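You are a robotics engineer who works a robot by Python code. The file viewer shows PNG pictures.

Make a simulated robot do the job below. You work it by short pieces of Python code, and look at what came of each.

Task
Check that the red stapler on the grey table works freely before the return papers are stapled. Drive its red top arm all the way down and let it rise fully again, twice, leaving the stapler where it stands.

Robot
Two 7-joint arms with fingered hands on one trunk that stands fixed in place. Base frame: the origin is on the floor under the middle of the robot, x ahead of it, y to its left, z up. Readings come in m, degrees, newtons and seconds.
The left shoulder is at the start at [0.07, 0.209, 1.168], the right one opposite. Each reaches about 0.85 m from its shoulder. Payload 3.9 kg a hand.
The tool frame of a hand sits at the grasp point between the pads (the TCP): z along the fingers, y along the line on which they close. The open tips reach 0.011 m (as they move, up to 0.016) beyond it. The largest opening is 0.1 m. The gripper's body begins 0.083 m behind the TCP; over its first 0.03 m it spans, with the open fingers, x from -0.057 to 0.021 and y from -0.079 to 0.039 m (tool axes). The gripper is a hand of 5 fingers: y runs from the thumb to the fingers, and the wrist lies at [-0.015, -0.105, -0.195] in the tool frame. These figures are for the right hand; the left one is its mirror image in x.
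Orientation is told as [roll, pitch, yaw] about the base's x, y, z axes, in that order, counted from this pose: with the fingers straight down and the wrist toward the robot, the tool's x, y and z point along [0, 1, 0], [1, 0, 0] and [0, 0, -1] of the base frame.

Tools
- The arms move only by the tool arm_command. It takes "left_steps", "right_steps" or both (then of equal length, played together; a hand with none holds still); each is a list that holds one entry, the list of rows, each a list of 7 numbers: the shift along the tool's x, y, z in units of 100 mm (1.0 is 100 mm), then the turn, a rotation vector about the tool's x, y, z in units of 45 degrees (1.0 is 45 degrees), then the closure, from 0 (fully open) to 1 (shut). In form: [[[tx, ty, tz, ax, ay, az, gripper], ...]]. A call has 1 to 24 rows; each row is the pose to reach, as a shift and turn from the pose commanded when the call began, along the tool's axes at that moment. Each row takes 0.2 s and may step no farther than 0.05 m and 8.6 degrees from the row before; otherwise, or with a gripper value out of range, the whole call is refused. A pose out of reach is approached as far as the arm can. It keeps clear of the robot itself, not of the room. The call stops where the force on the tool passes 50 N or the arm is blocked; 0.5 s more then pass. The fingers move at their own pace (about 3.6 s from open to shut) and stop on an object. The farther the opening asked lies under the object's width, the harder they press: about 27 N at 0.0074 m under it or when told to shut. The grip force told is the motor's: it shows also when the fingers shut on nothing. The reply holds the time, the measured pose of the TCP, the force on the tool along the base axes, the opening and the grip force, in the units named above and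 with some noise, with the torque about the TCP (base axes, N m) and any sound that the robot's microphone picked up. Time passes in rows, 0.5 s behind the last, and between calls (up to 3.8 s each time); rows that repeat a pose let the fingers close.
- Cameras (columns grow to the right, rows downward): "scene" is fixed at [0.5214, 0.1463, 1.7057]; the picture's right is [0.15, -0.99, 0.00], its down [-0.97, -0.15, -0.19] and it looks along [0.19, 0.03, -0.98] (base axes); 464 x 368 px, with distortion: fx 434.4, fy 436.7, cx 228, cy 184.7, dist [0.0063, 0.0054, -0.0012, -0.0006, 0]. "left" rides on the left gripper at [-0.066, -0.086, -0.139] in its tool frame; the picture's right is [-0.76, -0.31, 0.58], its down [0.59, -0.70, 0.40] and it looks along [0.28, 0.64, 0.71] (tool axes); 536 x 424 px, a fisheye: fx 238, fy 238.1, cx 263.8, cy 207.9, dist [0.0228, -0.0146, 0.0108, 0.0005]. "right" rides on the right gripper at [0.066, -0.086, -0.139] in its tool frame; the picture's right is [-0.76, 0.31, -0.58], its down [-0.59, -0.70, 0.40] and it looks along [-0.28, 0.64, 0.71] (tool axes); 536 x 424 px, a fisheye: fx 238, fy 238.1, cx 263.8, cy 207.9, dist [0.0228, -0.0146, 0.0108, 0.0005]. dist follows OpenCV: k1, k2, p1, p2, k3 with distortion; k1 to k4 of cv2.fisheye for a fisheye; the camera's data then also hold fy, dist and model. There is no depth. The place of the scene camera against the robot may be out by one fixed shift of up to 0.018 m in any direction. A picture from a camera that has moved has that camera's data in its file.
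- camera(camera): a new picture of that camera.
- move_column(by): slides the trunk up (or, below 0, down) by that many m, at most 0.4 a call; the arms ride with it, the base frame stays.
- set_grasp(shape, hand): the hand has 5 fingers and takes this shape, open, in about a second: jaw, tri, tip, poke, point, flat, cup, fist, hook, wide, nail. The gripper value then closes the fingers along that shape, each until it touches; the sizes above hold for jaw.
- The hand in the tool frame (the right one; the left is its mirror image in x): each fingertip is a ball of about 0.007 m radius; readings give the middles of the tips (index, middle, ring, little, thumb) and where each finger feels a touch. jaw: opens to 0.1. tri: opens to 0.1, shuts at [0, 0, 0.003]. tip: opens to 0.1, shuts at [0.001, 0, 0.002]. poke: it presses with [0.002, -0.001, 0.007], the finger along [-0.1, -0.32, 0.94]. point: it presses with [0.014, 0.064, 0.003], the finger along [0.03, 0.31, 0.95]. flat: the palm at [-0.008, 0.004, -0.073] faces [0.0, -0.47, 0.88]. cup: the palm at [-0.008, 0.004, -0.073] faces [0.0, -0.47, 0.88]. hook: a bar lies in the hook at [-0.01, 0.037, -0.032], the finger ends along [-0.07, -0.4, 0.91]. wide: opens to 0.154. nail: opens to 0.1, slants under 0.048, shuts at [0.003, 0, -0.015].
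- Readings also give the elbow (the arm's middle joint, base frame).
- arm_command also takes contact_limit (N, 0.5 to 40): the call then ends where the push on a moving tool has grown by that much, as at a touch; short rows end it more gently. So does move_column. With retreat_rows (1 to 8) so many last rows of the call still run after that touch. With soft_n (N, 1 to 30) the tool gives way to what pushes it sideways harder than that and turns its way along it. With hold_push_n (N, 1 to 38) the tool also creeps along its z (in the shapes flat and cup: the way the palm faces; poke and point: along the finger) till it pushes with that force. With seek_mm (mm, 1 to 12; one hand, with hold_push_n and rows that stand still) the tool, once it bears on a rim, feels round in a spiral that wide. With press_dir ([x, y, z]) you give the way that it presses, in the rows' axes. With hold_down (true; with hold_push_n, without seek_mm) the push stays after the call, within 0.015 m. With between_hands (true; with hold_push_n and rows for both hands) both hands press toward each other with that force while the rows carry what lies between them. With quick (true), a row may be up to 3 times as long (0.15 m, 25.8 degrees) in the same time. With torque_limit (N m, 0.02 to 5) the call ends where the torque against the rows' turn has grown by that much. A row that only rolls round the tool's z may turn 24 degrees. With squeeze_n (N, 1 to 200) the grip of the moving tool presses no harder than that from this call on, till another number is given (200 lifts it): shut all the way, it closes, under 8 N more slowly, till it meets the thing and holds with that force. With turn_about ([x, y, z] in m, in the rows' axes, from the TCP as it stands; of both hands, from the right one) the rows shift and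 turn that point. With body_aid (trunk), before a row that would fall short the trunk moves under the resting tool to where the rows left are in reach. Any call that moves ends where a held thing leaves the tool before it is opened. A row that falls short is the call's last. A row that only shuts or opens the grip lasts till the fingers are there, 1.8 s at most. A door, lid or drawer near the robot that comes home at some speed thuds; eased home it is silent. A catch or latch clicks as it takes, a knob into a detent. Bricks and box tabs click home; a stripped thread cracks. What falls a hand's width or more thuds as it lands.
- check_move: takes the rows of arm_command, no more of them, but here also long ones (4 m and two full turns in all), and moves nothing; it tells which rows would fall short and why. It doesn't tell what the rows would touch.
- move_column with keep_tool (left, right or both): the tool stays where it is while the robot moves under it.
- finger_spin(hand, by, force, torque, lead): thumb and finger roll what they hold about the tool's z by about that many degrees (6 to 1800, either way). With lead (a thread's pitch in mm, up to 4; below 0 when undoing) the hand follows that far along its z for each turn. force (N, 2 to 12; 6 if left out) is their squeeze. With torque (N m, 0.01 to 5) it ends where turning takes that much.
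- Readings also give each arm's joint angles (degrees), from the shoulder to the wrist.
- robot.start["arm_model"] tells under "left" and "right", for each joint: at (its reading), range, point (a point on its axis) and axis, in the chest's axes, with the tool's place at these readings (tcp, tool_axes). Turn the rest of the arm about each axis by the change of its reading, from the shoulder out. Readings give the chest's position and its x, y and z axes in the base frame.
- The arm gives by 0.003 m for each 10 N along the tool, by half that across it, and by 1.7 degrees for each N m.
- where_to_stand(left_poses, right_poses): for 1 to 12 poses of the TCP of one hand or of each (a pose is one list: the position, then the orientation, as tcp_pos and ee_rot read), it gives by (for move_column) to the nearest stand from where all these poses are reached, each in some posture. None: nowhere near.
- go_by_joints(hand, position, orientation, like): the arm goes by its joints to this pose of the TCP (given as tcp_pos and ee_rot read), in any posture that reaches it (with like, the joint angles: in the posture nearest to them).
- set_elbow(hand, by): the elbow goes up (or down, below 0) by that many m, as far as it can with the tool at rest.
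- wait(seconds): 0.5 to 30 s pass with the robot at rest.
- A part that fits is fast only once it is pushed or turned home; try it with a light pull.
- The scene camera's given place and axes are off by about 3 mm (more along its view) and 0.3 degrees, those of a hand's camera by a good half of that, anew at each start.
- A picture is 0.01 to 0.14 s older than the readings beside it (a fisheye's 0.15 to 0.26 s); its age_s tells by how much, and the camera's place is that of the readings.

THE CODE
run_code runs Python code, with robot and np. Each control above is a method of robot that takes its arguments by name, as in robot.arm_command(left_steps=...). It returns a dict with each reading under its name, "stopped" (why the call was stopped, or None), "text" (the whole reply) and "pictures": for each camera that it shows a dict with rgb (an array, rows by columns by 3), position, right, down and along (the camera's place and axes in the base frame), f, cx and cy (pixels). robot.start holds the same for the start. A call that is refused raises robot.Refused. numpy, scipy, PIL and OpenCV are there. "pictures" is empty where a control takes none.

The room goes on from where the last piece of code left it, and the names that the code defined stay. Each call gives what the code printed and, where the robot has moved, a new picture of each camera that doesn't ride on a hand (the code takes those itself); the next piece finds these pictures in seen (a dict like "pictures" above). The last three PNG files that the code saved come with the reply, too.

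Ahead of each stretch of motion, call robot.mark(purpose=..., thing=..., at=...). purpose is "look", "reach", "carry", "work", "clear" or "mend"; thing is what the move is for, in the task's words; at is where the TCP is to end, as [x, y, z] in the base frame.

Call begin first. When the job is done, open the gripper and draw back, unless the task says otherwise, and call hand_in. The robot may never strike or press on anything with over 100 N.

Request:
begin()

```text
The code runs in /workdir/runs/start0.
t: 0.0
left_tcp_pos: [0.4802, 0.3933, 1.0794]
left_ee_rot: [0.1, -0.2, 12.4]
left_ft_force: [-0.1, -0.3, -1.7]
left_ft_torque: [0.0, 0.04, -0.01]
left_opening: 0.0997
left_grasp_force: 0.0
left_shape: jaw
left_fingertips: [[-0.0062, 0.0549, -0.0001], [0.011, 0.0574, 0.0044], [0.028, 0.058, 0.0006], [0.0431, 0.0538, -0.0212], [-0.0003, -0.0578, 0.0032]]
left_joint angles: [158.2, -18.1, -44.0, 120.1, -117.8, 46.0, 95.3]
left_elbow: [0.1946, 0.1381, 1.4211]
right_tcp_pos: [0.5266, -0.1507, 0.9824]
right_ee_rot: [-0.1, 0.0, 12.5]
right_ft_force: [0.1, 0.2, -0.5]
right_ft_torque: [0.01, -0.02, 0.0]
right_opening: 0.1001
right_grasp_force: 0.0
right_shape: jaw
right_fingertips: [[0.0059, 0.0544, -0.0001], [-0.0112, 0.0569, 0.0037], [-0.0282, 0.0572, 0.0], [-0.0435, 0.0531, -0.0213], [-0.0001, -0.0578, 0.0024]]
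right_joint angles: [149.2, 39.5, 24.4, 122.1, 70.8, 36.2, -123.4]
right_elbow: [0.2101, -0.3825, 1.3519]
trunk travel left (down, up): [-0.81, 0.03]
chest position: [-0.0005, -0.0008, 1.1685]
chest axes: [[1.0, 0.0, 0.0], [0.0, 1.0, 0.0], [0.0, 0.0, 1.0]]
at 0 s; pictures: scene
```

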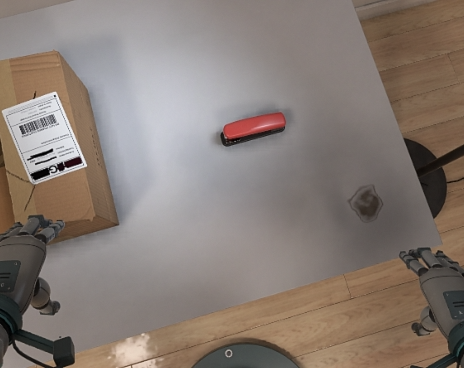

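```python
from PIL import Image
import cv2
print(robot.start.keys())
print(robot.start['arm_model'])
P={}
for c in ['scene','left','right']:
    r=robot.camera(camera=c)
    p=r['pictures'][c]
    P[c]=p
    print(c,{k:v for k,v in p.items() if k!='rgb'})
im=Image.fromarray(P['scene']['rgb']).crop((200,90,310,170)).resize((1100,800),Image.BICUBIC); im.save('s.png')
Image.fromarray(P['left']['rgb']).resize((1072,848),Image.BICUBIC).save('l.png')
Image.fromarray(P['right']['rgb']).resize((1072,848),Image.BICUBIC).save('r.png')
```

```text
dict_keys(['stopped', 'text', 't', 'left_tcp_pos', 'left_ee_rot', 'left_ft_force', 'left_ft_torque', 'left_opening', 'left_grasp_force', 'left_shape', 'left_fingertips', 'left_joint angles', 'left_elbow', 'right_tcp_pos', 'right_ee_rot', 'right_ft_force', 'right_ft_torque', 'right_opening', 'right_grasp_force', 'right_shape', 'right_fingertips', 'right_joint angles', 'right_elbow', 'trunk travel left (down, up)', 'chest position', 'chest axes', 'pictures', 'arm_model'])
{'left': {'at': [158.19, -18.11, -43.95, 120.08, -117.79, 46.03, 95.25], 'range': [[-66.0, 170.0], [-23.0, 147.0], [-147.0, 147.0], [2.0, 144.0], [-164.0, 164.0], [-164.0, 164.0], [-172.0, 172.0]], 'point': [[0.07, 0.1395, 0.0], [0.07, 0.2087, 0.0], [0.1005, 0.1819, 0.0763], [0.1939, 0.1387, 0.2523], [0.2649, 0.2189, 0.22], [0.3727, 0.3854, 0.1054], [0.4051, 0.3925, 0.0615]], 'axis': [[0.0, -1.0, 0.0], [-0.9284, 0.0, 0.3715], [-0.3531, 0.3109, -0.8824], [-0.5613, 0.6842, 0.4656], [-0.4708, -0.7267, 0.5003], [-0.9835, -0.1344, -0.1209], [-0.5889, -0.1299, 0.7977]], 'slides': [False, False, False, False, False, False, False], 'tcp': [0.4789, 0.3935, -0.0894], 'tool_axes': [[-0.2142, 0.9768, 0.0009], [0.9768, 0.2142, 0.0015], [0.0013, 0.0012, -1.0]]}, 'right': {'at': [149.16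, 39.45, 24.45, 122.07, 70.82, 36.16, -123.35], 'range': [[-66.0, 170.0], [-23.0, 147.0], [-147.0, 147.0], [2.0, 144.0], [-164.0, 164.0], [-164.0, 164.0], [-172.0, 172.0]], 'point': [[0.07, -0.1395, 0.0], [0.07, -0.2087, 0.0], [0.1042, -0.2637, 0.0573], [0.2112, -0.3824, 0.1839], [0.2967, -0.3277, 0.1368], [0.4264, -0.1884, 0.0094], [0.4588, -0.1813, -0.0345]], 'axis': [[0.0, -1.0, 0.0], [0.8586, 0.0, -0.5126], [0.3958, -0.6354, 0.663], [-0.0588, 0.7029, 0.7088], [0.5664, 0.6082, -0.5561], [-0.3723, 0.4058, -0.8347], [0.5878, 0.1291, -0.7986]], 'slides': [False, False, False, False, False, False, False], 'tcp': [0.526, -0.1512, -0.1856], 'tool_axes': [[-0.2144, 0.9767, 0.0001], [0.9767, 0.2144, 0.0], [0.0, 0.0001, -1.0]]}}
scene {'position': array([0.5214, 0.1463, 1.7057]), 'right': array([ 0.1531, -0.9882,  0.    ]), 'down': array([-0.9704, -0.1503, -0.1891]), 'along': array([ 0.1869,  0.029 , -0.982 ]), 'f': 434.4, 'cx': 228.0, 'cy': 184.7, 'fy': 436.7, 'dist': array([ 0.0063,  0.0054, -0.0012, -0.0006,  0.    ]), 'model': 'radial', 'age_s': 0.099}
left {'position': array([0.4079, 0.3124, 1.2181]), 'right': array([-0.1379, -0.8037, -0.5788]), 'down': array([-0.8132,  0.4256, -0.3971]), 'along': array([ 0.5654,  0.416 , -0.7122]), 'f': 238.0, 'cx': 263.8, 'cy': 207.9, 'fy': 238.1, 'dist': array([ 0.0228, -0.0146,  0.0108,  0.0005]), 'model': 'fisheye', 'age_s': 0.203}
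right {'position': array([ 0.4285, -0.1045,  1.1215]), 'right': array([ 0.4623, -0.6731,  0.5772]), 'down': array([-0.5594, -0.7265, -0.3992]), 'along': array([ 0.688 , -0.1384, -0.7124]), 'f': 238.0, 'cx': 263.8, 'cy': 207.9, 'fy': 238.1, 'dist': array([ 0.0228, -0.0146,  0.0108,  0.0005]), 'model': 'fisheye', 'age_s': 0.206}
at 0 s; pictures: s.png, l.png, r.png
```

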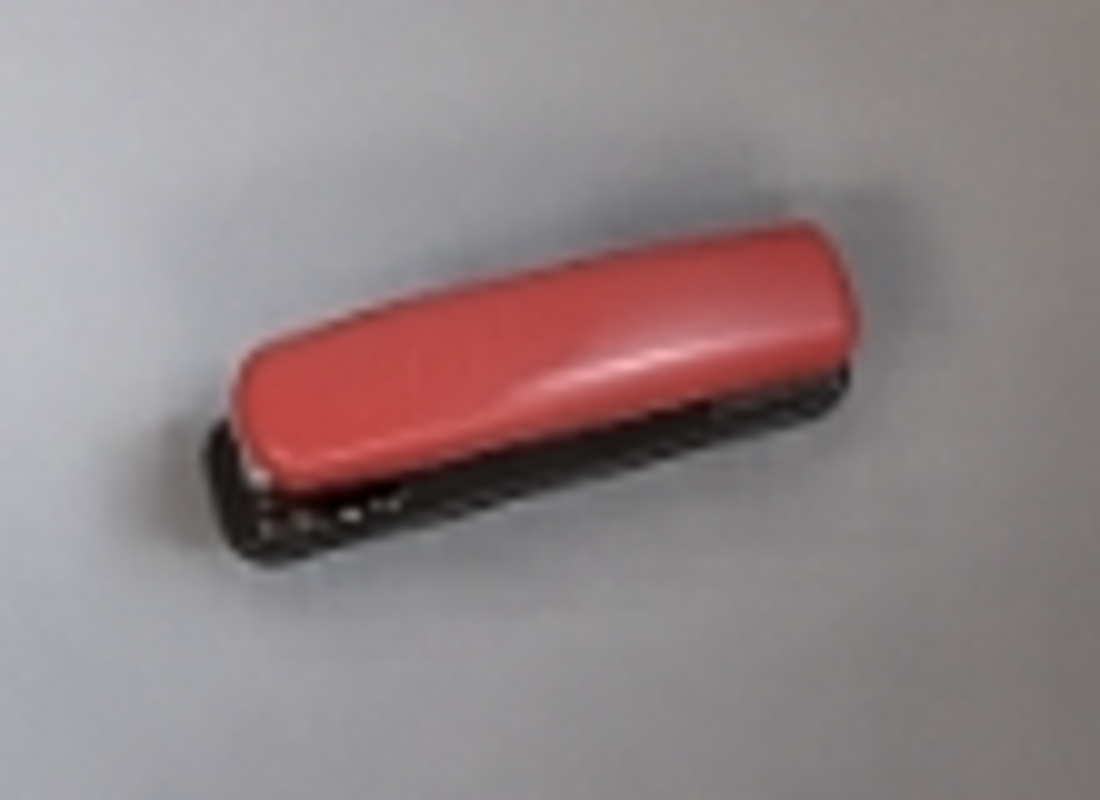

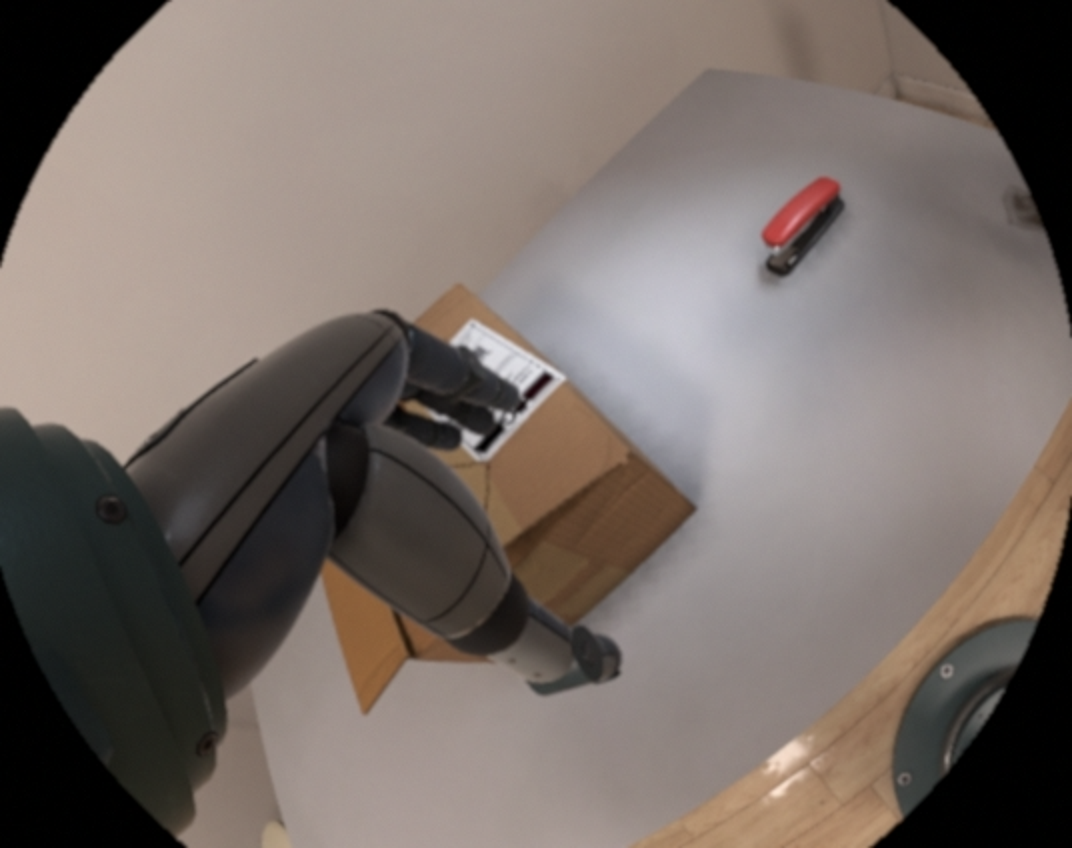

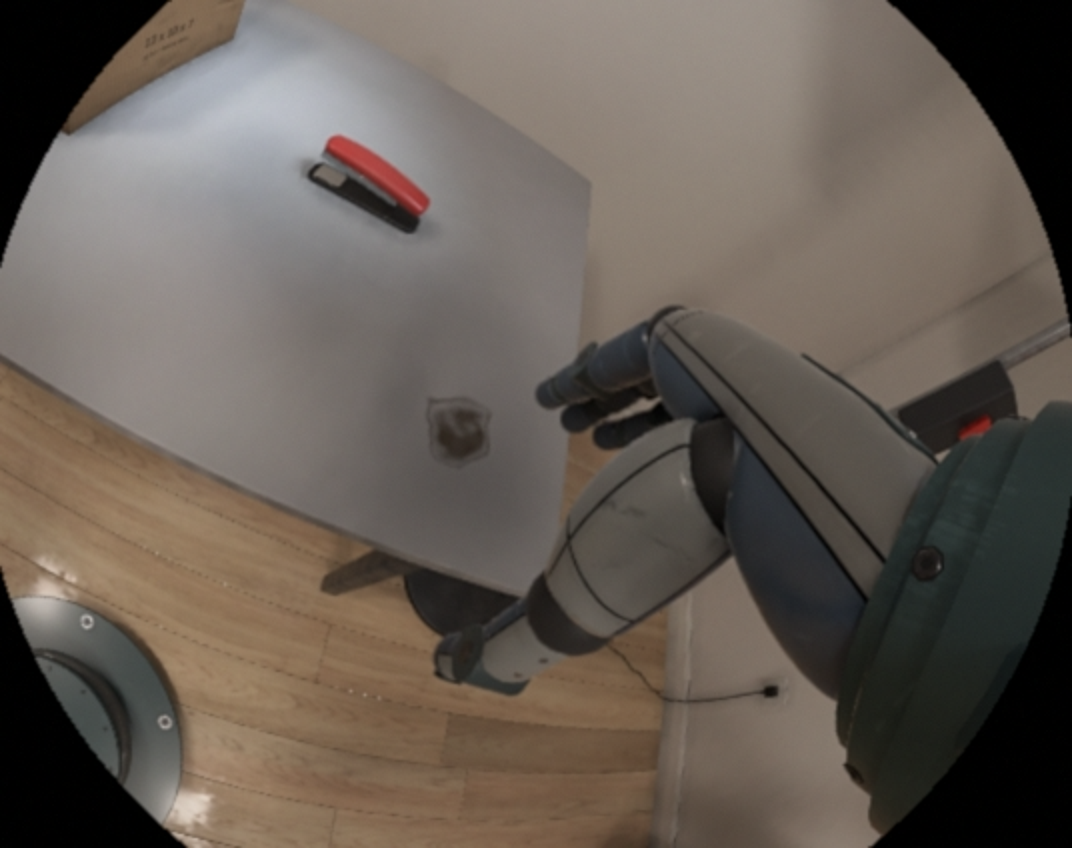

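```python
def crop(p,box,s,name):
    Image.fromarray(p['rgb']).crop(box).resize(((box[2]-box[0])*s,(box[3]-box[1])*s),Image.BICUBIC).save(name)
crop(P['left'],(365,75,440,150),12,'l.png')
crop(P['right'],(145,55,225,130),12,'r.png')
def ray(p,u,v):
    K=np.array([[p['f'],0,p['cx']],[0,p['fy'],p['cy']],[0,0,1]])
    pt=np.array([[[u,v]]],float)
    if p['model']=='fisheye': n=cv2.fisheye.undistortPoints(pt,K,np.array(p['dist']))[0,0]
    else: n=cv2.undistortPoints(pt,K,np.array(p['dist']))[0,0]
    d=n[0]*p['right']+n[1]*p['down']+p['along']
    return np.array(p['position']),d/np.linalg.norm(d)
def proj(p,X):
    K=np.array([[p['f'],0,p['cx']],[0,p['fy'],p['cy']],[0,0,1]])
    X=np.atleast_2d(X)-p['position']
    Xc=np.stack([X@p['right'],X@p['down'],X@p['along']],1)
    if p['model']=='fisheye': return cv2.fisheye.projectPoints(Xc[None],np.zeros(3),np.zeros(3),K,np.array(p['dist']))[0][0]
    return cv2.projectPoints(Xc,np.zeros(3),np.zeros(3),K,np.array(p['dist']))[0][:,0]
def tri(rs):
    A=np.zeros((3,3));b=np.zeros(3)
    for o,d in rs:
        M=np.eye(3)-np.outer(d,d);A+=M;b+=M@o
    X=np.linalg.solve(A,b)
    return X,[np.linalg.norm(np.cross(X-o,d)) for o,d in rs]
def onz(p,u,v,z):
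    o,d=ray(p,u,v); return o+d*(z-o[2])/d[2]
def redmask(p):
    a=p['rgb'].astype(int)
    return (a[...,0]>1.6*a[...,1])&(a[...,0]>90)&(a[...,1]<a[...,2]*1.3+5)
rs=[]
for c,box in [('scene',(200,90,310,170)),('left',(365,75,440,150)),('right',(145,55,225,130))]:
    m=redmask(P[c]); mm=np.zeros_like(m); mm[box[1]:box[3],box[0]:box[2]]=1; m&=mm
    v,u=np.nonzero(m); print(c,u.mean(),v.mean(),len(u)); rs.append(ray(P[c],u.mean(),v.mean()))
print(tri(rs),tri(rs[1:]))
```

```text
scene 253.75978835978836 124.97883597883597 945
left 399.55944055944053 105.2395104895105 572
right 188.7157894736842 86.09924812030076 665
(array([0.83349503, 0.14234075, 0.79121123]), [np.float64(0.005125181356169696), np.float64(0.0035534388538158053), np.float64(0.003212360272246429)]) (array([0.83114019, 0.14483491, 0.7921751 ]), [np.float64(0.0019182829318286603), np.float64(0.0019182829318285712)])
at 0 s; pictures: l.png, r.png
```

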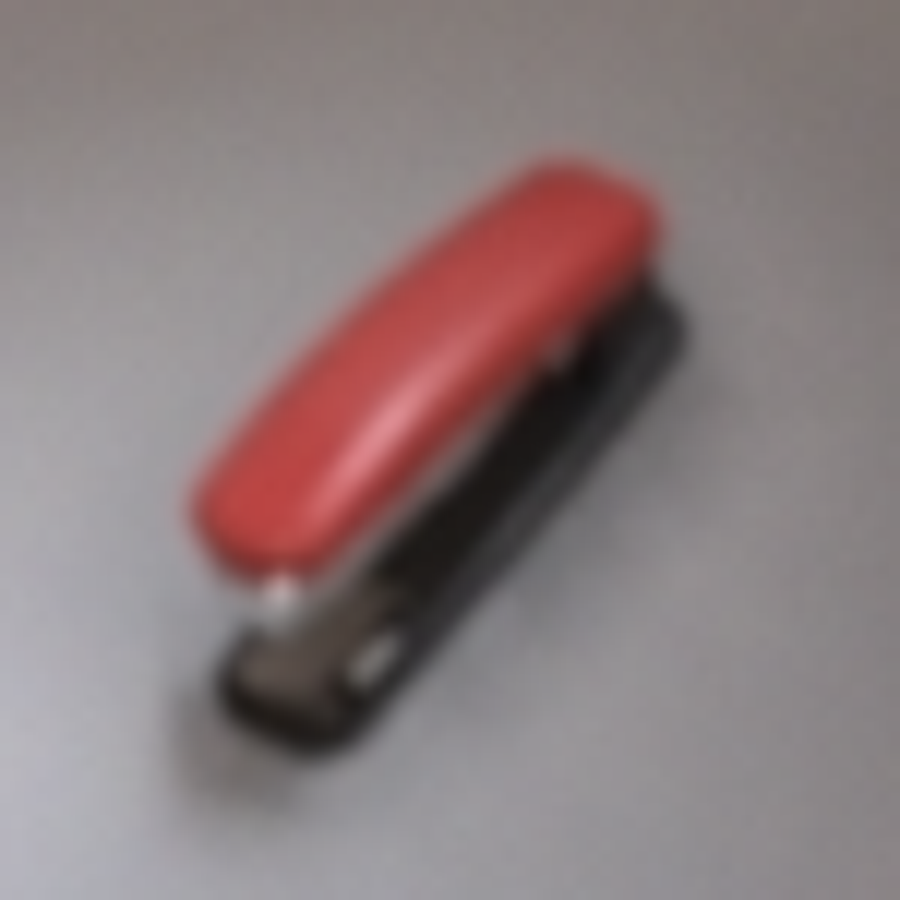

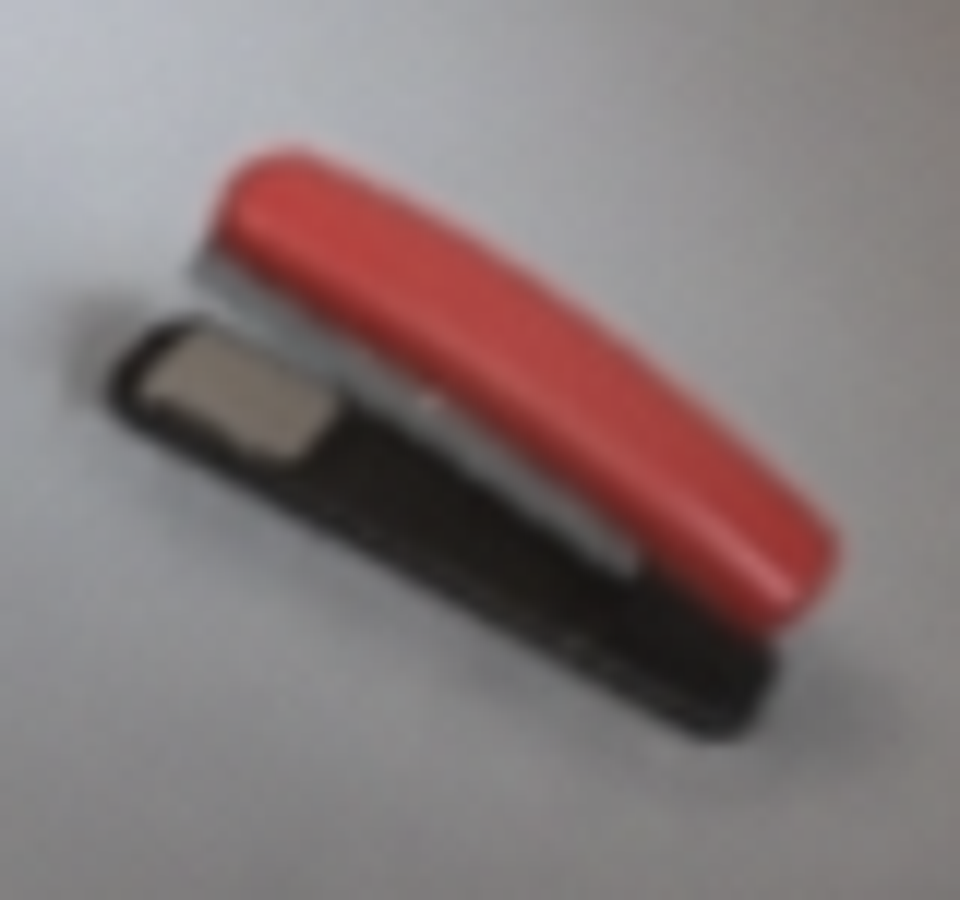

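```python
np.set_printoptions(precision=4,suppress=True)
h=lambda x:(x+.5)/2-.5
L,R,S=P['left'],P['right'],P['scene']
print('table corner',tri([ray(L,h(708),h(69)),ray(R,h(591),h(183))]))
print('box corner',tri([ray(L,h(696),h(509)),ray(R,h(68),h(134))]))
print('box corner',tri([ray(L,h(696),h(509)),ray(R,h(68),h(134)),ray(S,119,224)]))
print('stain',tri([ray(R,h(459),h(430)),ray(S,366,204)]))
cl=lambda x,y:(365+(x+.5)/12-.5,75+(y+.5)/12-.5)
cr=lambda x,y:(145+(x+.5)/12-.5,55+(y+.5)/12-.5)
cs=lambda x,y:(200+(x+.5)/10-.5,90+(y+.5)/10-.5)
print('anvil',tri([ray(L,*cl(315,660)),ray(R,*cr(240,395))]))
print('base near-front corner',tri([ray(L,*cl(330,755)),ray(R,*cr(112,405))]))
print('base near-rear corner',tri([ray(L,*cl(685,345)),ray(R,*cr(725,740))]))
print('red front',tri([ray(L,*cl(245,545)),ray(R,*cr(245,185))]))
print('red rear',tri([ray(L,*cl(610,180)),ray(R,*cr(810,570))]))
for z in [.73,.74,.75]:
    print(z,onz(S,*cs(260,565),z),onz(S,*cs(840,405),z))
for z in [.78,.79,.80,.81]:
    print(z,onz(S,*cs(240,425),z),onz(S,*cs(850,285),z))
```

```text
table corner (array([1.3601, 0.0309, 0.7509]), [np.float64(0.002191688006956866), np.float64(0.002191688006956749)])
box corner (array([0.5698, 0.4074, 0.7495]), [np.float64(0.0005284090650896005), np.float64(0.0005284090650895696)])
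box corner (array([0.5732, 0.4042, 0.749 ]), [np.float64(0.005020247966781634), np.float64(0.004135479084645874), np.float64(0.00883329696432564)])
stain (array([ 0.7066, -0.1337,  0.7505]), [np.float64(0.0012771845068967323), np.float64(0.0012771845068967529)])
anvil (array([0.8099, 0.1926, 0.7539]), [np.float64(0.002291059464394605), np.float64(0.002291059464394731)])
base near-front corner (array([0.7859, 0.2023, 0.7521]), [np.float64(0.0009927095985629842), np.float64(0.000992709598563125)])
base near-rear corner (array([0.845 , 0.0748, 0.75  ]), [np.float64(0.003883997267630252), np.float64(0.0038839972676302783)])
red front (array([0.7989, 0.2027, 0.8039]), [np.float64(0.00107212316300403), np.float64(0.0010721231630041212)])
red rear (array([0.8526, 0.0812, 0.7923]), [np.float64(0.0011053682601178635), np.float64(0.0011053682601176971)])
0.73 [0.7962 0.1947 0.73  ] [0.8552 0.0663 0.73  ]
0.74 [0.7934 0.1942 0.74  ] [0.8517 0.0672 0.74  ]
0.75 [0.7906 0.1937 0.75  ] [0.8483 0.068  0.75  ]
0.78 [0.8131 0.2015 0.78  ] [0.866  0.0718 0.78  ]
0.79 [0.81   0.2009 0.79  ] [0.8623 0.0726 0.79  ]
0.8 [0.8068 0.2003 0.8   ] [0.8585 0.0734 0.8   ]
0.81 [0.8037 0.1997 0.81  ] [0.8548 0.0742 0.81  ]
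at 0 s; pictures: none, as the robot has not moved
```

```python
from scipy.spatial.transform import Rotation as Rot, Slerp
print('box top near corner',tri([ray(L,h(632),h(452)),ray(S,96,217)]))
print('box top far corner',tri([ray(L,h(461),h(283)),ray(S,57,50)]))
R0=np.array([[0,1,0],[1,0,0],[0,0,-1]],float).T
def Rof(rpy): return Rot.from_euler('xyz',rpy,degrees=True).as_matrix()@R0
def rpyof(Rm): return Rot.from_matrix(Rm@R0.T).as_euler('xyz',degrees=True)
fd=np.array([0.1,-0.32,0.94]);fd/=np.linalg.norm(fd)
def Rpoke(yaw):
    Rm=Rof([0,0,yaw]); a=Rm@fd; b=np.array([0,0,-1.]); ax=np.cross(a,b)
    return Rot.from_rotvec(ax/np.linalg.norm(ax)*np.arccos(a@b)).as_matrix()@Rm
for yaw in [-10,0,10,20]:
    e=rpyof(Rpoke(yaw))
    r=robot.where_to_stand(left_poses=[[0.81,0.183,0.85,*e],[0.81,0.183,0.775,*e]])
    print(yaw,e,r['text'])
```

```text
box top near corner (array([0.5766, 0.4053, 0.9061]), [np.float64(0.0036594275143162565), np.float64(0.003659427514316313)])
box top far corner (array([0.8823, 0.5447, 0.9204]), [np.float64(0.004629813140067007), np.float64(0.004629813140067012)])
-10 [ -6.0725 -18.7018  -8.9991] by: -0.2
0 [ -6.0725 -18.7018   1.0009] by: -0.2
10 [ -6.0725 -18.7018  11.0009] by: -0.2
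20 [ -6.0725 -18.7018  21.0009] by: -0.2
at 0 s; pictures: scene
```

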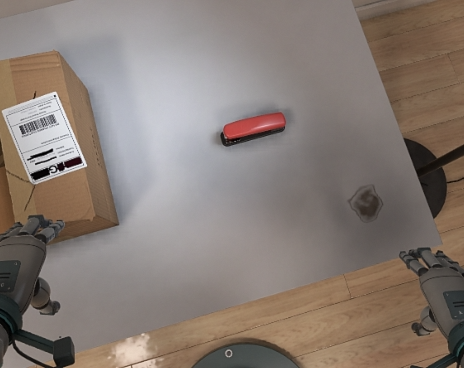

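```python
def rows_to(p0,Ra,p1,Rb,n,g=0.0,ease=True):
    rv=Rot.from_matrix(Ra.T@Rb).as_rotvec(degrees=True); d=Ra.T@(np.array(p1)-np.array(p0))
    out=[]
    for i in range(1,n+1):
        s=i/n
        if ease: s=s*s*(3-2*s)
        out.append([*(d*s*10),*(rv*s/45),g])
    return [[[float(x) for x in r] for r in out]]
st=robot.start
p0=np.array(st['left_tcp_pos']);Ra=Rof(st['left_ee_rot'])
for yaw in [-10,0,10]:
    Rb=Rpoke(yaw)
    print(yaw,'wrist',np.array([0.809,0.183,0.85])+Rb@[0.015,-0.105,-0.195],'cam',np.array([0.809,0.183,0.85])+Rb@[-0.066,-0.086,-0.139])
    print(robot.check_move(left_steps=rows_to(p0,Ra,[0.808,0.184,1.05],Rb,14))['text'])
print(onz(S,441,243,.75),onz(S,100,348,.75))
```

```text
-10 wrist [0.6554 0.2433 0.9985] cam [0.6746 0.1527 0.96  ]
every row is in reach
left fingertips at the last pose, as now bent (base frame): [[0.857, 0.17, 1.067], [0.863, 0.186, 1.063], [0.866, 0.203, 1.065], [0.859, 0.221, 1.082], [0.753, 0.192, 1.028]]
0 wrist [0.6473 0.2157 0.9985] cam [0.6819 0.1298 0.96  ]
every row is in reach
left fingertips at the last pose, as now bent (base frame): [[0.859, 0.179, 1.067], [0.862, 0.195, 1.063], [0.862, 0.213, 1.065], [0.852, 0.23, 1.082], [0.753, 0.183, 1.028]]
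10 wrist [0.6441 0.1871 0.9985] cam [0.6931 0.1086 0.96  ]
every row is in reach
left fingertips at the last pose, as now bent (base frame): [[0.859, 0.188, 1.067], [0.859, 0.205, 1.063], [0.856, 0.222, 1.065], [0.843, 0.237, 1.082], [0.754, 0.173, 1.028]]
[ 0.6468 -0.3046  0.75  ] [0.3209 0.3856 0.75  ]
at 0 s; pictures: scene
```

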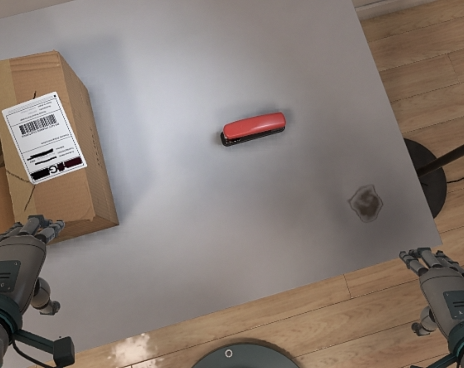

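```python
robot.mark(purpose='reach',thing='red top arm of the stapler',at=[0.808,0.184,0.85])
r=robot.set_grasp(shape='poke',hand='left')
Rb=Rpoke(8)
r=robot.arm_command(left_steps=rows_to(r['left_tcp_pos'],Rof(r['left_ee_rot']),[0.808,0.184,1.05],Rb,14))
print(r['text'])
```

```text
t: 5.0
left_tcp_pos: [0.8065, 0.1842, 1.0494]
left_ee_rot: [-5.9, -18.3, 9.1]
left_ft_force: [-0.3, -0.5, -0.5]
left_ft_torque: [0.0, -0.01, -0.02]
left_opening: 0.0003
left_grasp_force: 0.0
left_shape: poke
left_fingertips: [[-0.0035, 0.0022, -0.0002], [0.0091, -0.0114, -0.0319], [0.0239, -0.0156, -0.0407], [0.0351, -0.0155, -0.0474], [-0.0071, -0.0032, -0.0384]]
left_joint angles: [120.3, -19.0, -29.9, 59.0, -117.4, 21.1, 145.9]
left_elbow: [0.3206, 0.1282, 1.2847]
right_tcp_pos: [0.5266, -0.1506, 0.9824]
right_ee_rot: [-0.1, 0.0, 12.5]
right_ft_force: [0.5, 0.5, 0.5]
right_ft_torque: [0.02, -0.02, -0.03]
right_opening: 0.1001
right_grasp_force: 0.1
right_shape: jaw
right_fingertips: [[0.0059, 0.0544, -0.0001], [-0.0112, 0.0569, 0.0037], [-0.0282, 0.0572, 0.0], [-0.0435, 0.0531, -0.0213], [-0.0001, -0.0578, 0.0024]]
right_joint angles: [149.2, 39.4, 24.5, 122.1, 70.9, 36.2, -123.5]
right_elbow: [0.2101, -0.3825, 1.3519]
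left joints allow a turn about the tool's z of: [50.0, 0.0]
trunk travel left (down, up): [-0.81, 0.03]
chest position: [-0.0005, -0.0007, 1.1681]
chest axes: [[1.0, 0.0, 0.0], [0.0, 1.0, -0.0001], [0.0, 0.0001, 1.0]]
at 5 s; pictures: scene
```

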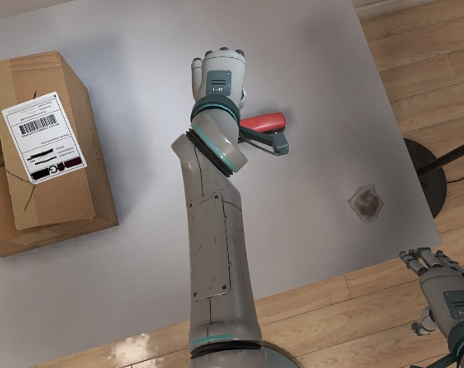

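```python
L1=robot.camera(camera='left')['pictures']['left']
r=robot.move_column(by=-0.2,keep_tool='right')
print(r['text'])
L2=robot.camera(camera='left')['pictures']['left']
R2=robot.camera(camera='right')['pictures']['right']
Image.fromarray(L1['rgb']).resize((1072,848),Image.BICUBIC).save('l1.png')
Image.fromarray(L2['rgb']).resize((1072,848),Image.BICUBIC).save('l2.png')
crop(R2,(125,10,245,130),8,'r.png')
```

```text
t: 8.6
left_tcp_pos: [0.8072, 0.183, 0.8501]
left_ee_rot: [-5.9, -18.3, 9.1]
left_ft_force: [0.3, 0.2, 0.5]
left_ft_torque: [-0.02, -0.04, 0.01]
left_opening: 0.0003
left_grasp_force: 0.1
left_shape: poke
left_fingertips: [[-0.0035, 0.0022, -0.0002], [0.0091, -0.0114, -0.0319], [0.0239, -0.0156, -0.0407], [0.0351, -0.0155, -0.0474], [-0.0071, -0.0032, -0.0384]]
left_joint angles: [120.8, -18.5, -28.8, 59.1, -119.0, 20.6, 146.7]
left_elbow: [0.3222, 0.1291, 1.0876]
right_tcp_pos: [0.5264, -0.1509, 0.9841]
right_ee_rot: [-0.1, 0.0, 12.5]
right_ft_force: [-0.5, -0.7, 0.2]
right_ft_torque: [0.03, 0.0, 0.01]
right_opening: 0.1001
right_grasp_force: 0.0
right_shape: jaw
right_fingertips: [[0.0059, 0.0544, -0.0001], [-0.0112, 0.0569, 0.0037], [-0.0282, 0.0572, 0.0], [-0.0435, 0.0531, -0.0213], [-0.0001, -0.0578, 0.0024]]
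right_joint angles: [165.3, 41.1, 35.7, 108.6, 101.8, 62.3, -163.0]
right_elbow: [0.1502, -0.3841, 1.1817]
trunk travel left (down, up): [-0.61, 0.23]
chest position: [-0.0004, -0.0014, 0.9688]
chest axes: [[1.0, 0.0, 0.0], [0.0, 1.0, 0.0], [0.0, 0.0, 1.0]]
at 9 s; pictures: scene, l1.png, l2.png, r.png
```

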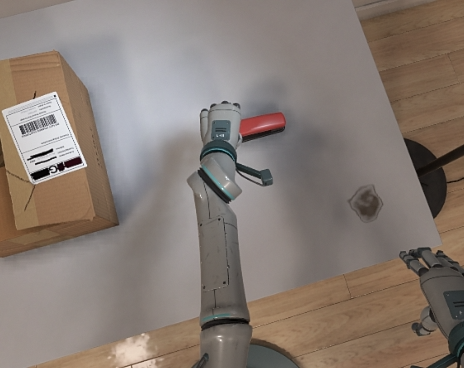

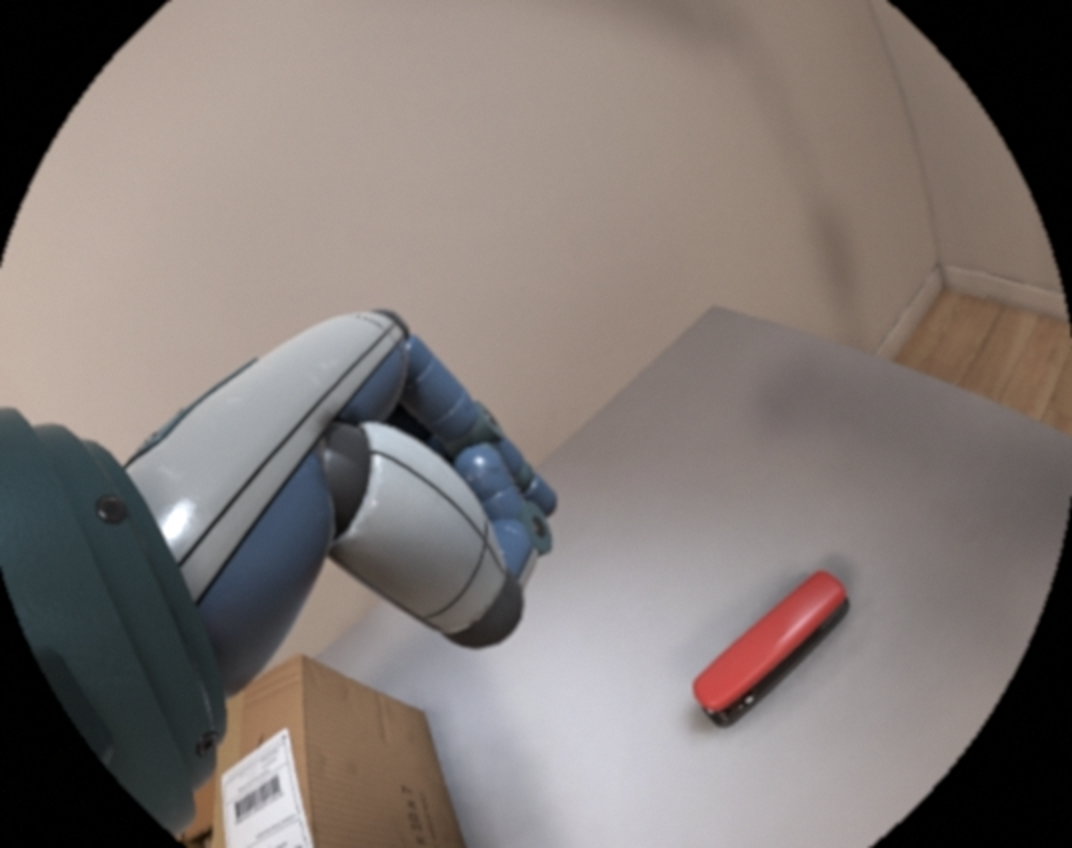

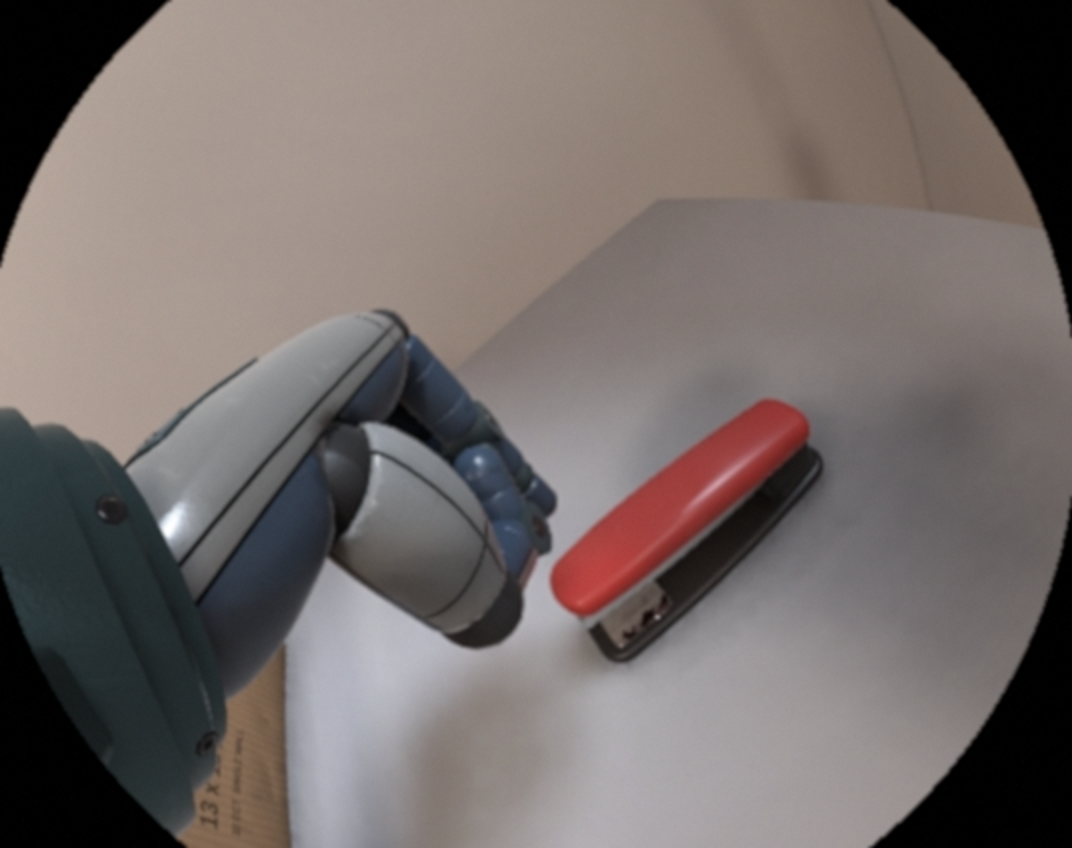

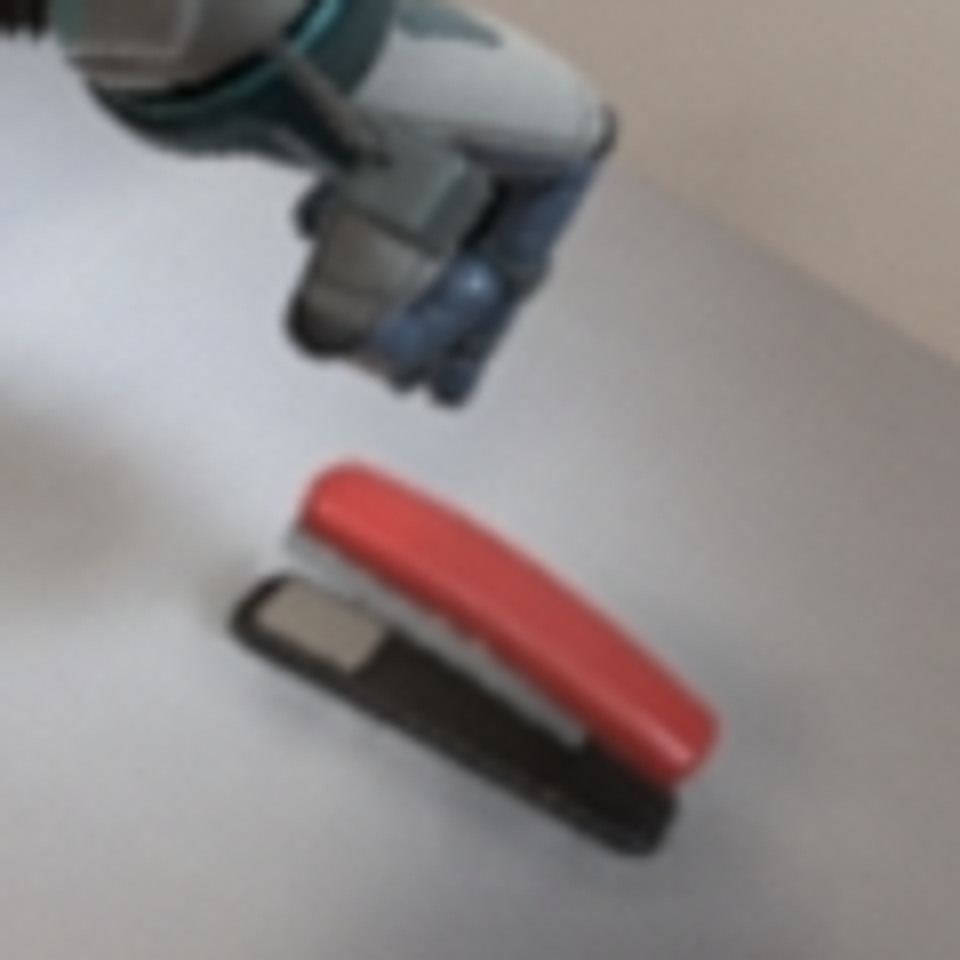

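```python
from scipy.optimize import least_squares
from scipy import ndimage as ndi
rh=r
def contour(p,c0=[0.83,0.143,0.795]):
    a=cv2.resize(p['rgb'],None,fx=4,fy=4,interpolation=cv2.INTER_CUBIC).astype(float)
    d=a[...,0]-(a[...,1]+a[...,2])/2
    u,v=(proj(p,np.array(c0))[0]*4+1.5).astype(int)
    m=d>0.55*np.median(d[v-6:v+6,u-6:u+6])
    lab,n=ndi.label(m); m=lab==lab[v,u]
    vv,uu=np.nonzero(m); return (np.stack([uu,vv],1)+.5)/4-.5
ang=np.linspace(0,2*np.pi,48,endpoint=False);D=np.stack([np.cos(ang),np.sin(ang)])
views=[L,L1,L2,R,R2,S]
sup=[(contour(p)@D).max(0) for p in views]
th,ph=np.meshgrid(np.linspace(-np.pi/2,np.pi/2,61),np.linspace(-np.pi,np.pi,48,endpoint=False))
sp=lambda x,e:np.sign(x)*np.abs(x)**e
def model(q):
    cx,cy,cz,yaw,pit,a,b,c,e1,e2,bend,tap=q[:12]
    t=np.sin(th); k=(1-np.abs(t)**(2/e1)).clip(0)**(e1/2)
    x=a*t; y=b*k*sp(np.cos(ph),e2)*(1-tap*t*t); zz=k*sp(np.sin(ph),e2); z=c*zz-bend*t*t*(zz+1)/2
    X=np.stack([x.ravel(),y.ravel(),z.ravel()],1)
    return Rot.from_euler('yz',[-pit,yaw]).apply(X)+[cx,cy,cz]
def adj(p,rv,sh=np.zeros(3)):
    q=dict(p);M=np.stack([p['right'],p['down'],p['along']],1)@Rot.from_rotvec(rv).as_matrix()
    q['right'],q['down'],q['along']=M.T;q['position']=p['position']+sh;return q
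def res(q):
    X=model(q);o=[]
    vs=[adj(L,q[12:15]),adj(L1,q[12:15]),adj(L2,q[12:15]),adj(R,q[15:18]),adj(R2,q[15:18]),adj(S,np.zeros(3),q[18:21])]
    for p,s in zip(vs,sup): o.append(((proj(p,X)@D).max(0)-s)/1.5)
    o+= [q[12:18]/0.004,q[18:21]/0.01]
    return np.concatenate(o)
q0=np.r_[0.828,0.142,0.795,np.radians(113),0.1,0.068,0.016,0.01,.3,.6,0.005,0.1,np.zeros(9)]
f=least_squares(res,q0,x_scale=np.r_[[.001]*3,.01,.01,[.001]*3,.05,.05,.001,.03,[.003]*9],diff_step=None)
q=f.x;print(q,np.degrees(q[3:5]),np.sqrt(np.mean(f.fun**2))*1.5)
X=model(q);ax=np.array([np.cos(q[3]),np.sin(q[3]),0]);s=(X-q[:3])@ax
for d in [0,.02,.03,.04,.045,.05,.055,.06,.065]:
    m=np.abs(s-d)<.002; print(d,(q[:3]+ax*d)[:2],X[m,2].max())
tip=np.array(rh['left_tcp_pos'])+Rof(rh['left_ee_rot'])@rh['left_fingertips'][0]
print('tip',tip,proj(L2,tip)*2+.5,(proj(R2,tip)-[125,10]+.5)*8)
```

```text
[ 0.8258  0.1409  0.8004  1.9941  0.1139  0.0699  0.0081  0.0129  0.8011
  0.7687  0.0032 -2.9556  0.0029  0.0023 -0.0027  0.0024 -0.0002 -0.0002
 -0.0077  0.0049  0.0024] [114.2507   6.5262] 0.3427404506983232
0 [0.8258 0.1409] 0.8131694107351901
0.02 [0.8176 0.1591] 0.8150455042714247
0.03 [0.8135 0.1683] 0.8153925138253779
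0.04 [0.8094 0.1774] 0.815315736140757
0.045 [0.8074 0.1819] 0.8150389660374123
0.05 [0.8053 0.1865] 0.8148366868796126
0.055 [0.8033 0.1911] 0.8143114882375478
0.06 [0.8012 0.1956] 0.8132415618513232
0.065 [0.7992 0.2002] 0.8118515312201084
tip [0.8096 0.1799 0.8513] [[550.3283 496.1657]] [[458.2419 393.8745]]
at 9 s; pictures: none, as the robot has not moved
```

```python
from PIL import ImageDraw
def over(p,box,s,pts,name):
    im=Image.fromarray(p['rgb']).crop(box).resize(((box[2]-box[0])*s,(box[3]-box[1])*s),Image.BICUBIC);d=ImageDraw.Draw(im)
    for u,v in (proj(p,np.array(pts))-box[:2]+.5)*s: d.ellipse([u-3,v-3,u+3,v+3],fill=(0,255,0))
    im.save(name)
lb=np.full(21,-np.inf);ub=-lb;lb[11]=-.1;ub[11]=.4;lb[8]=.05;lb[9]=.1
f2=least_squares(res,q0,bounds=(lb,ub),x_scale=np.r_[[.001]*3,.01,.01,[.001]*3,.05,.05,.001,.03,[.003]*9]);q2=f2.x
print(q2,np.sqrt(np.mean(f2.fun**2))*1.5)
X=model(q2);ax=np.array([np.cos(q2[3]),np.sin(q2[3]),0]);s=(X-q2[:3])@ax
pts=[[*(q2[:3]+ax*d)[:2],X[np.abs(s-d)<.003,2].max()] for d in np.arange(-.06,.061,.01)]
print(np.array(pts))
over(adj(L1,q2[12:15]),(335,275,435,375),10,pts,'l1.png')
over(adj(L2,q2[12:15]),(260,185,420,345),6,pts,'l2.png')
over(adj(L,q2[12:15]),(365,75,440,150),12,pts,'l.png')
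```

```text
[ 0.8259  0.1409  0.801   1.9955  0.1167  0.0692  0.0176  0.0103  0.4396
  0.8127  0.0049 -0.1     0.0027  0.0022 -0.0028  0.0024 -0.0004 -0.0001
 -0.0076  0.005   0.0023] 0.371163212481198
[[0.8506 0.0863 0.8   ]
 [0.8465 0.0954 0.8027]
 [0.8424 0.1045 0.8053]
 [0.8383 0.1136 0.8071]
 [0.8341 0.1227 0.8088]
 [0.83   0.1318 0.8104]
 [0.8259 0.1409 0.8117]
 [0.8218 0.15   0.8124]
 [0.8177 0.1591 0.8133]
 [0.8135 0.1683 0.8139]
 [0.8094 0.1774 0.8141]
 [0.8053 0.1865 0.8141]
 [0.8012 0.1956 0.8133]]
at 9 s; pictures: l1.png, l2.png, l.png
```

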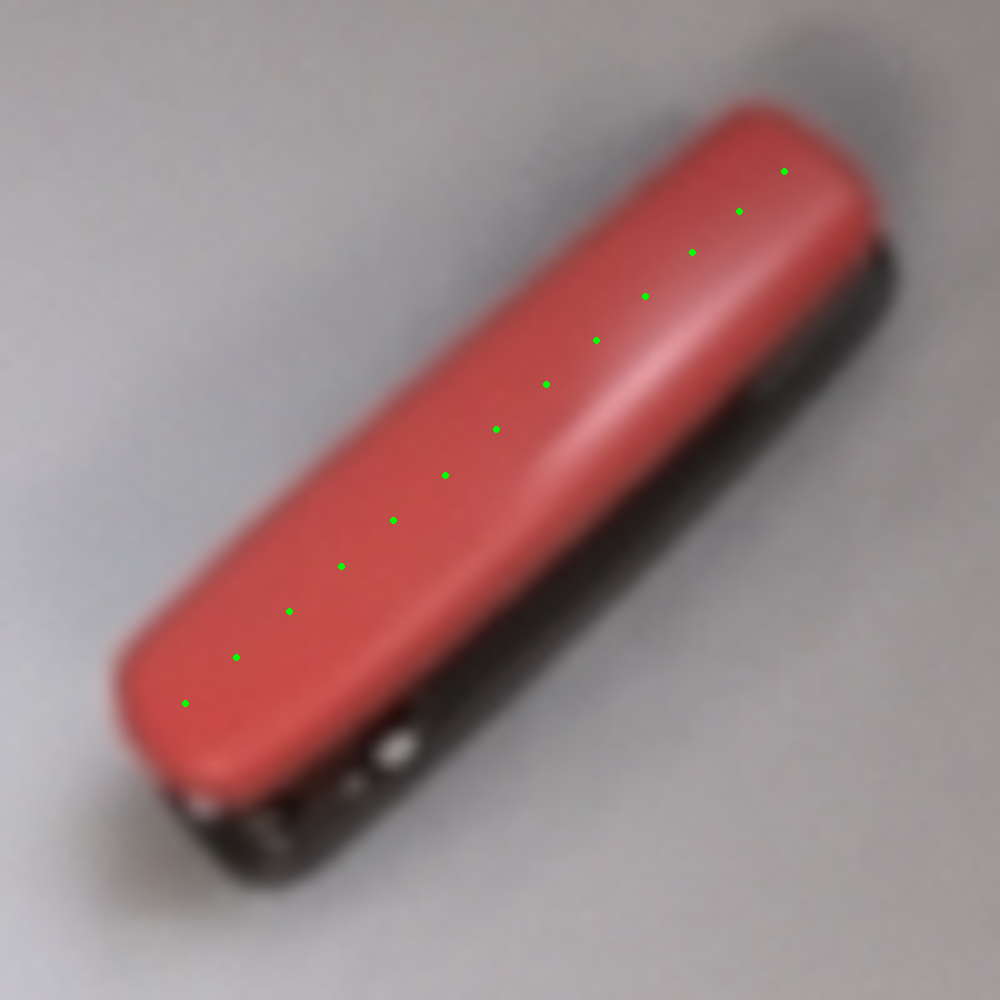

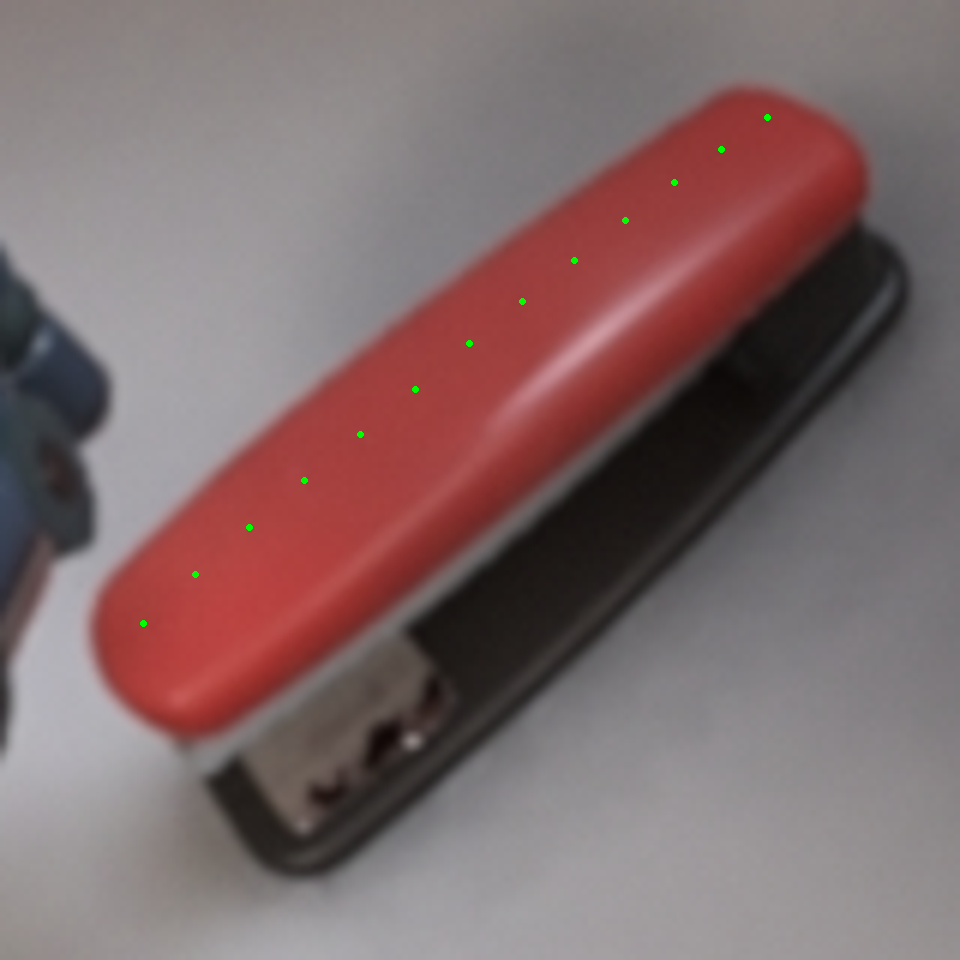

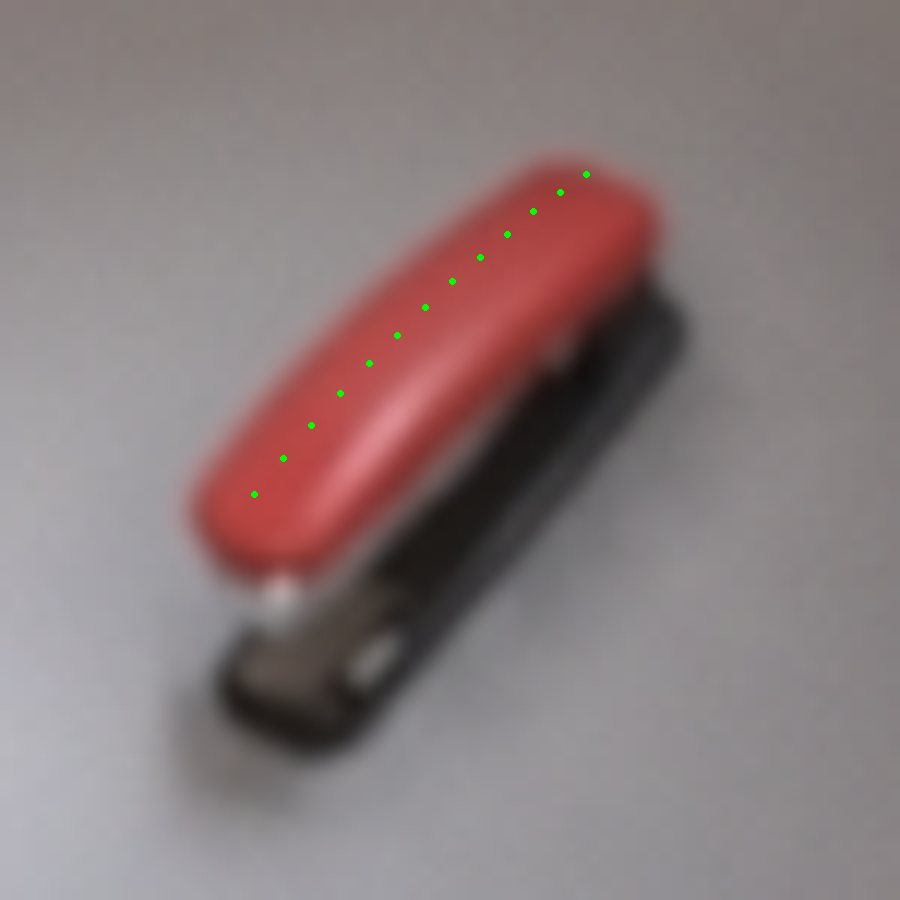

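```python
Rc=Rof(rh['left_ee_rot'])
def rows_d(ds): return [[[*map(float,Rc.T@np.array(d)*10),0.,0.,0.,0.] for d in ds]]
def brief(r):
    print('\n'.join(l for l in r['text'].split('\n') if not l.startswith(('right','chest','trunk','left_joint','left_elbow','left joints'))))
def look(tag=''):
    a=robot.camera(camera='left')['pictures']['left'];b=robot.camera(camera='right')['pictures']['right']
    crop(a,(220,120,420,320),5,'l%s.png'%tag);crop(b,(145,55,225,130),12,'r%s.png'%tag);return a,b
spot=np.array([0.8063,0.1848,0.8135])
d0=spot+[0,0,0.007+0.003]-tip
tcp0=np.array(rh['left_tcp_pos'])
robot.mark(purpose='work',thing='red top arm of the stapler',at=[float(x) for x in tcp0+d0+ax*.005-[0,0,.025]])
ds=[d0*[min(1,s*1.3),min(1,s*1.3),s] for s in np.linspace(1/6,1,6)]
for k in range(1,19):
    dz=.002*k; ds.append(d0+ax*min(.005,max(0,dz-.003)*.25)-[0,0,dz])
r=robot.arm_command(left_steps=rows_d(ds),contact_limit=20)
brief(r); r1=r
L3,R3=look()
```

```text
t: 13.6
left_tcp_pos: [0.8016, 0.1937, 0.7969]
left_ee_rot: [-6.1, -19.3, 9.2]
left_ft_force: [-0.6, 1.0, 13.6]
left_ft_torque: [-0.05, -0.11, 0.0]
left_opening: 0.0003
left_grasp_force: 0.1
left_shape: poke
left_fingertips: [[-0.0035, 0.0022, -0.0002], [0.0091, -0.0114, -0.0319], [0.0239, -0.0156, -0.0407], [0.0351, -0.0155, -0.0474], [-0.0071, -0.0032, -0.0384]]
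left_touch: [[-0.0049, 0.0053, 0.0081], -, -, -, -]
heard: thud
at 14 s; pictures: scene, l.png, r.png
```

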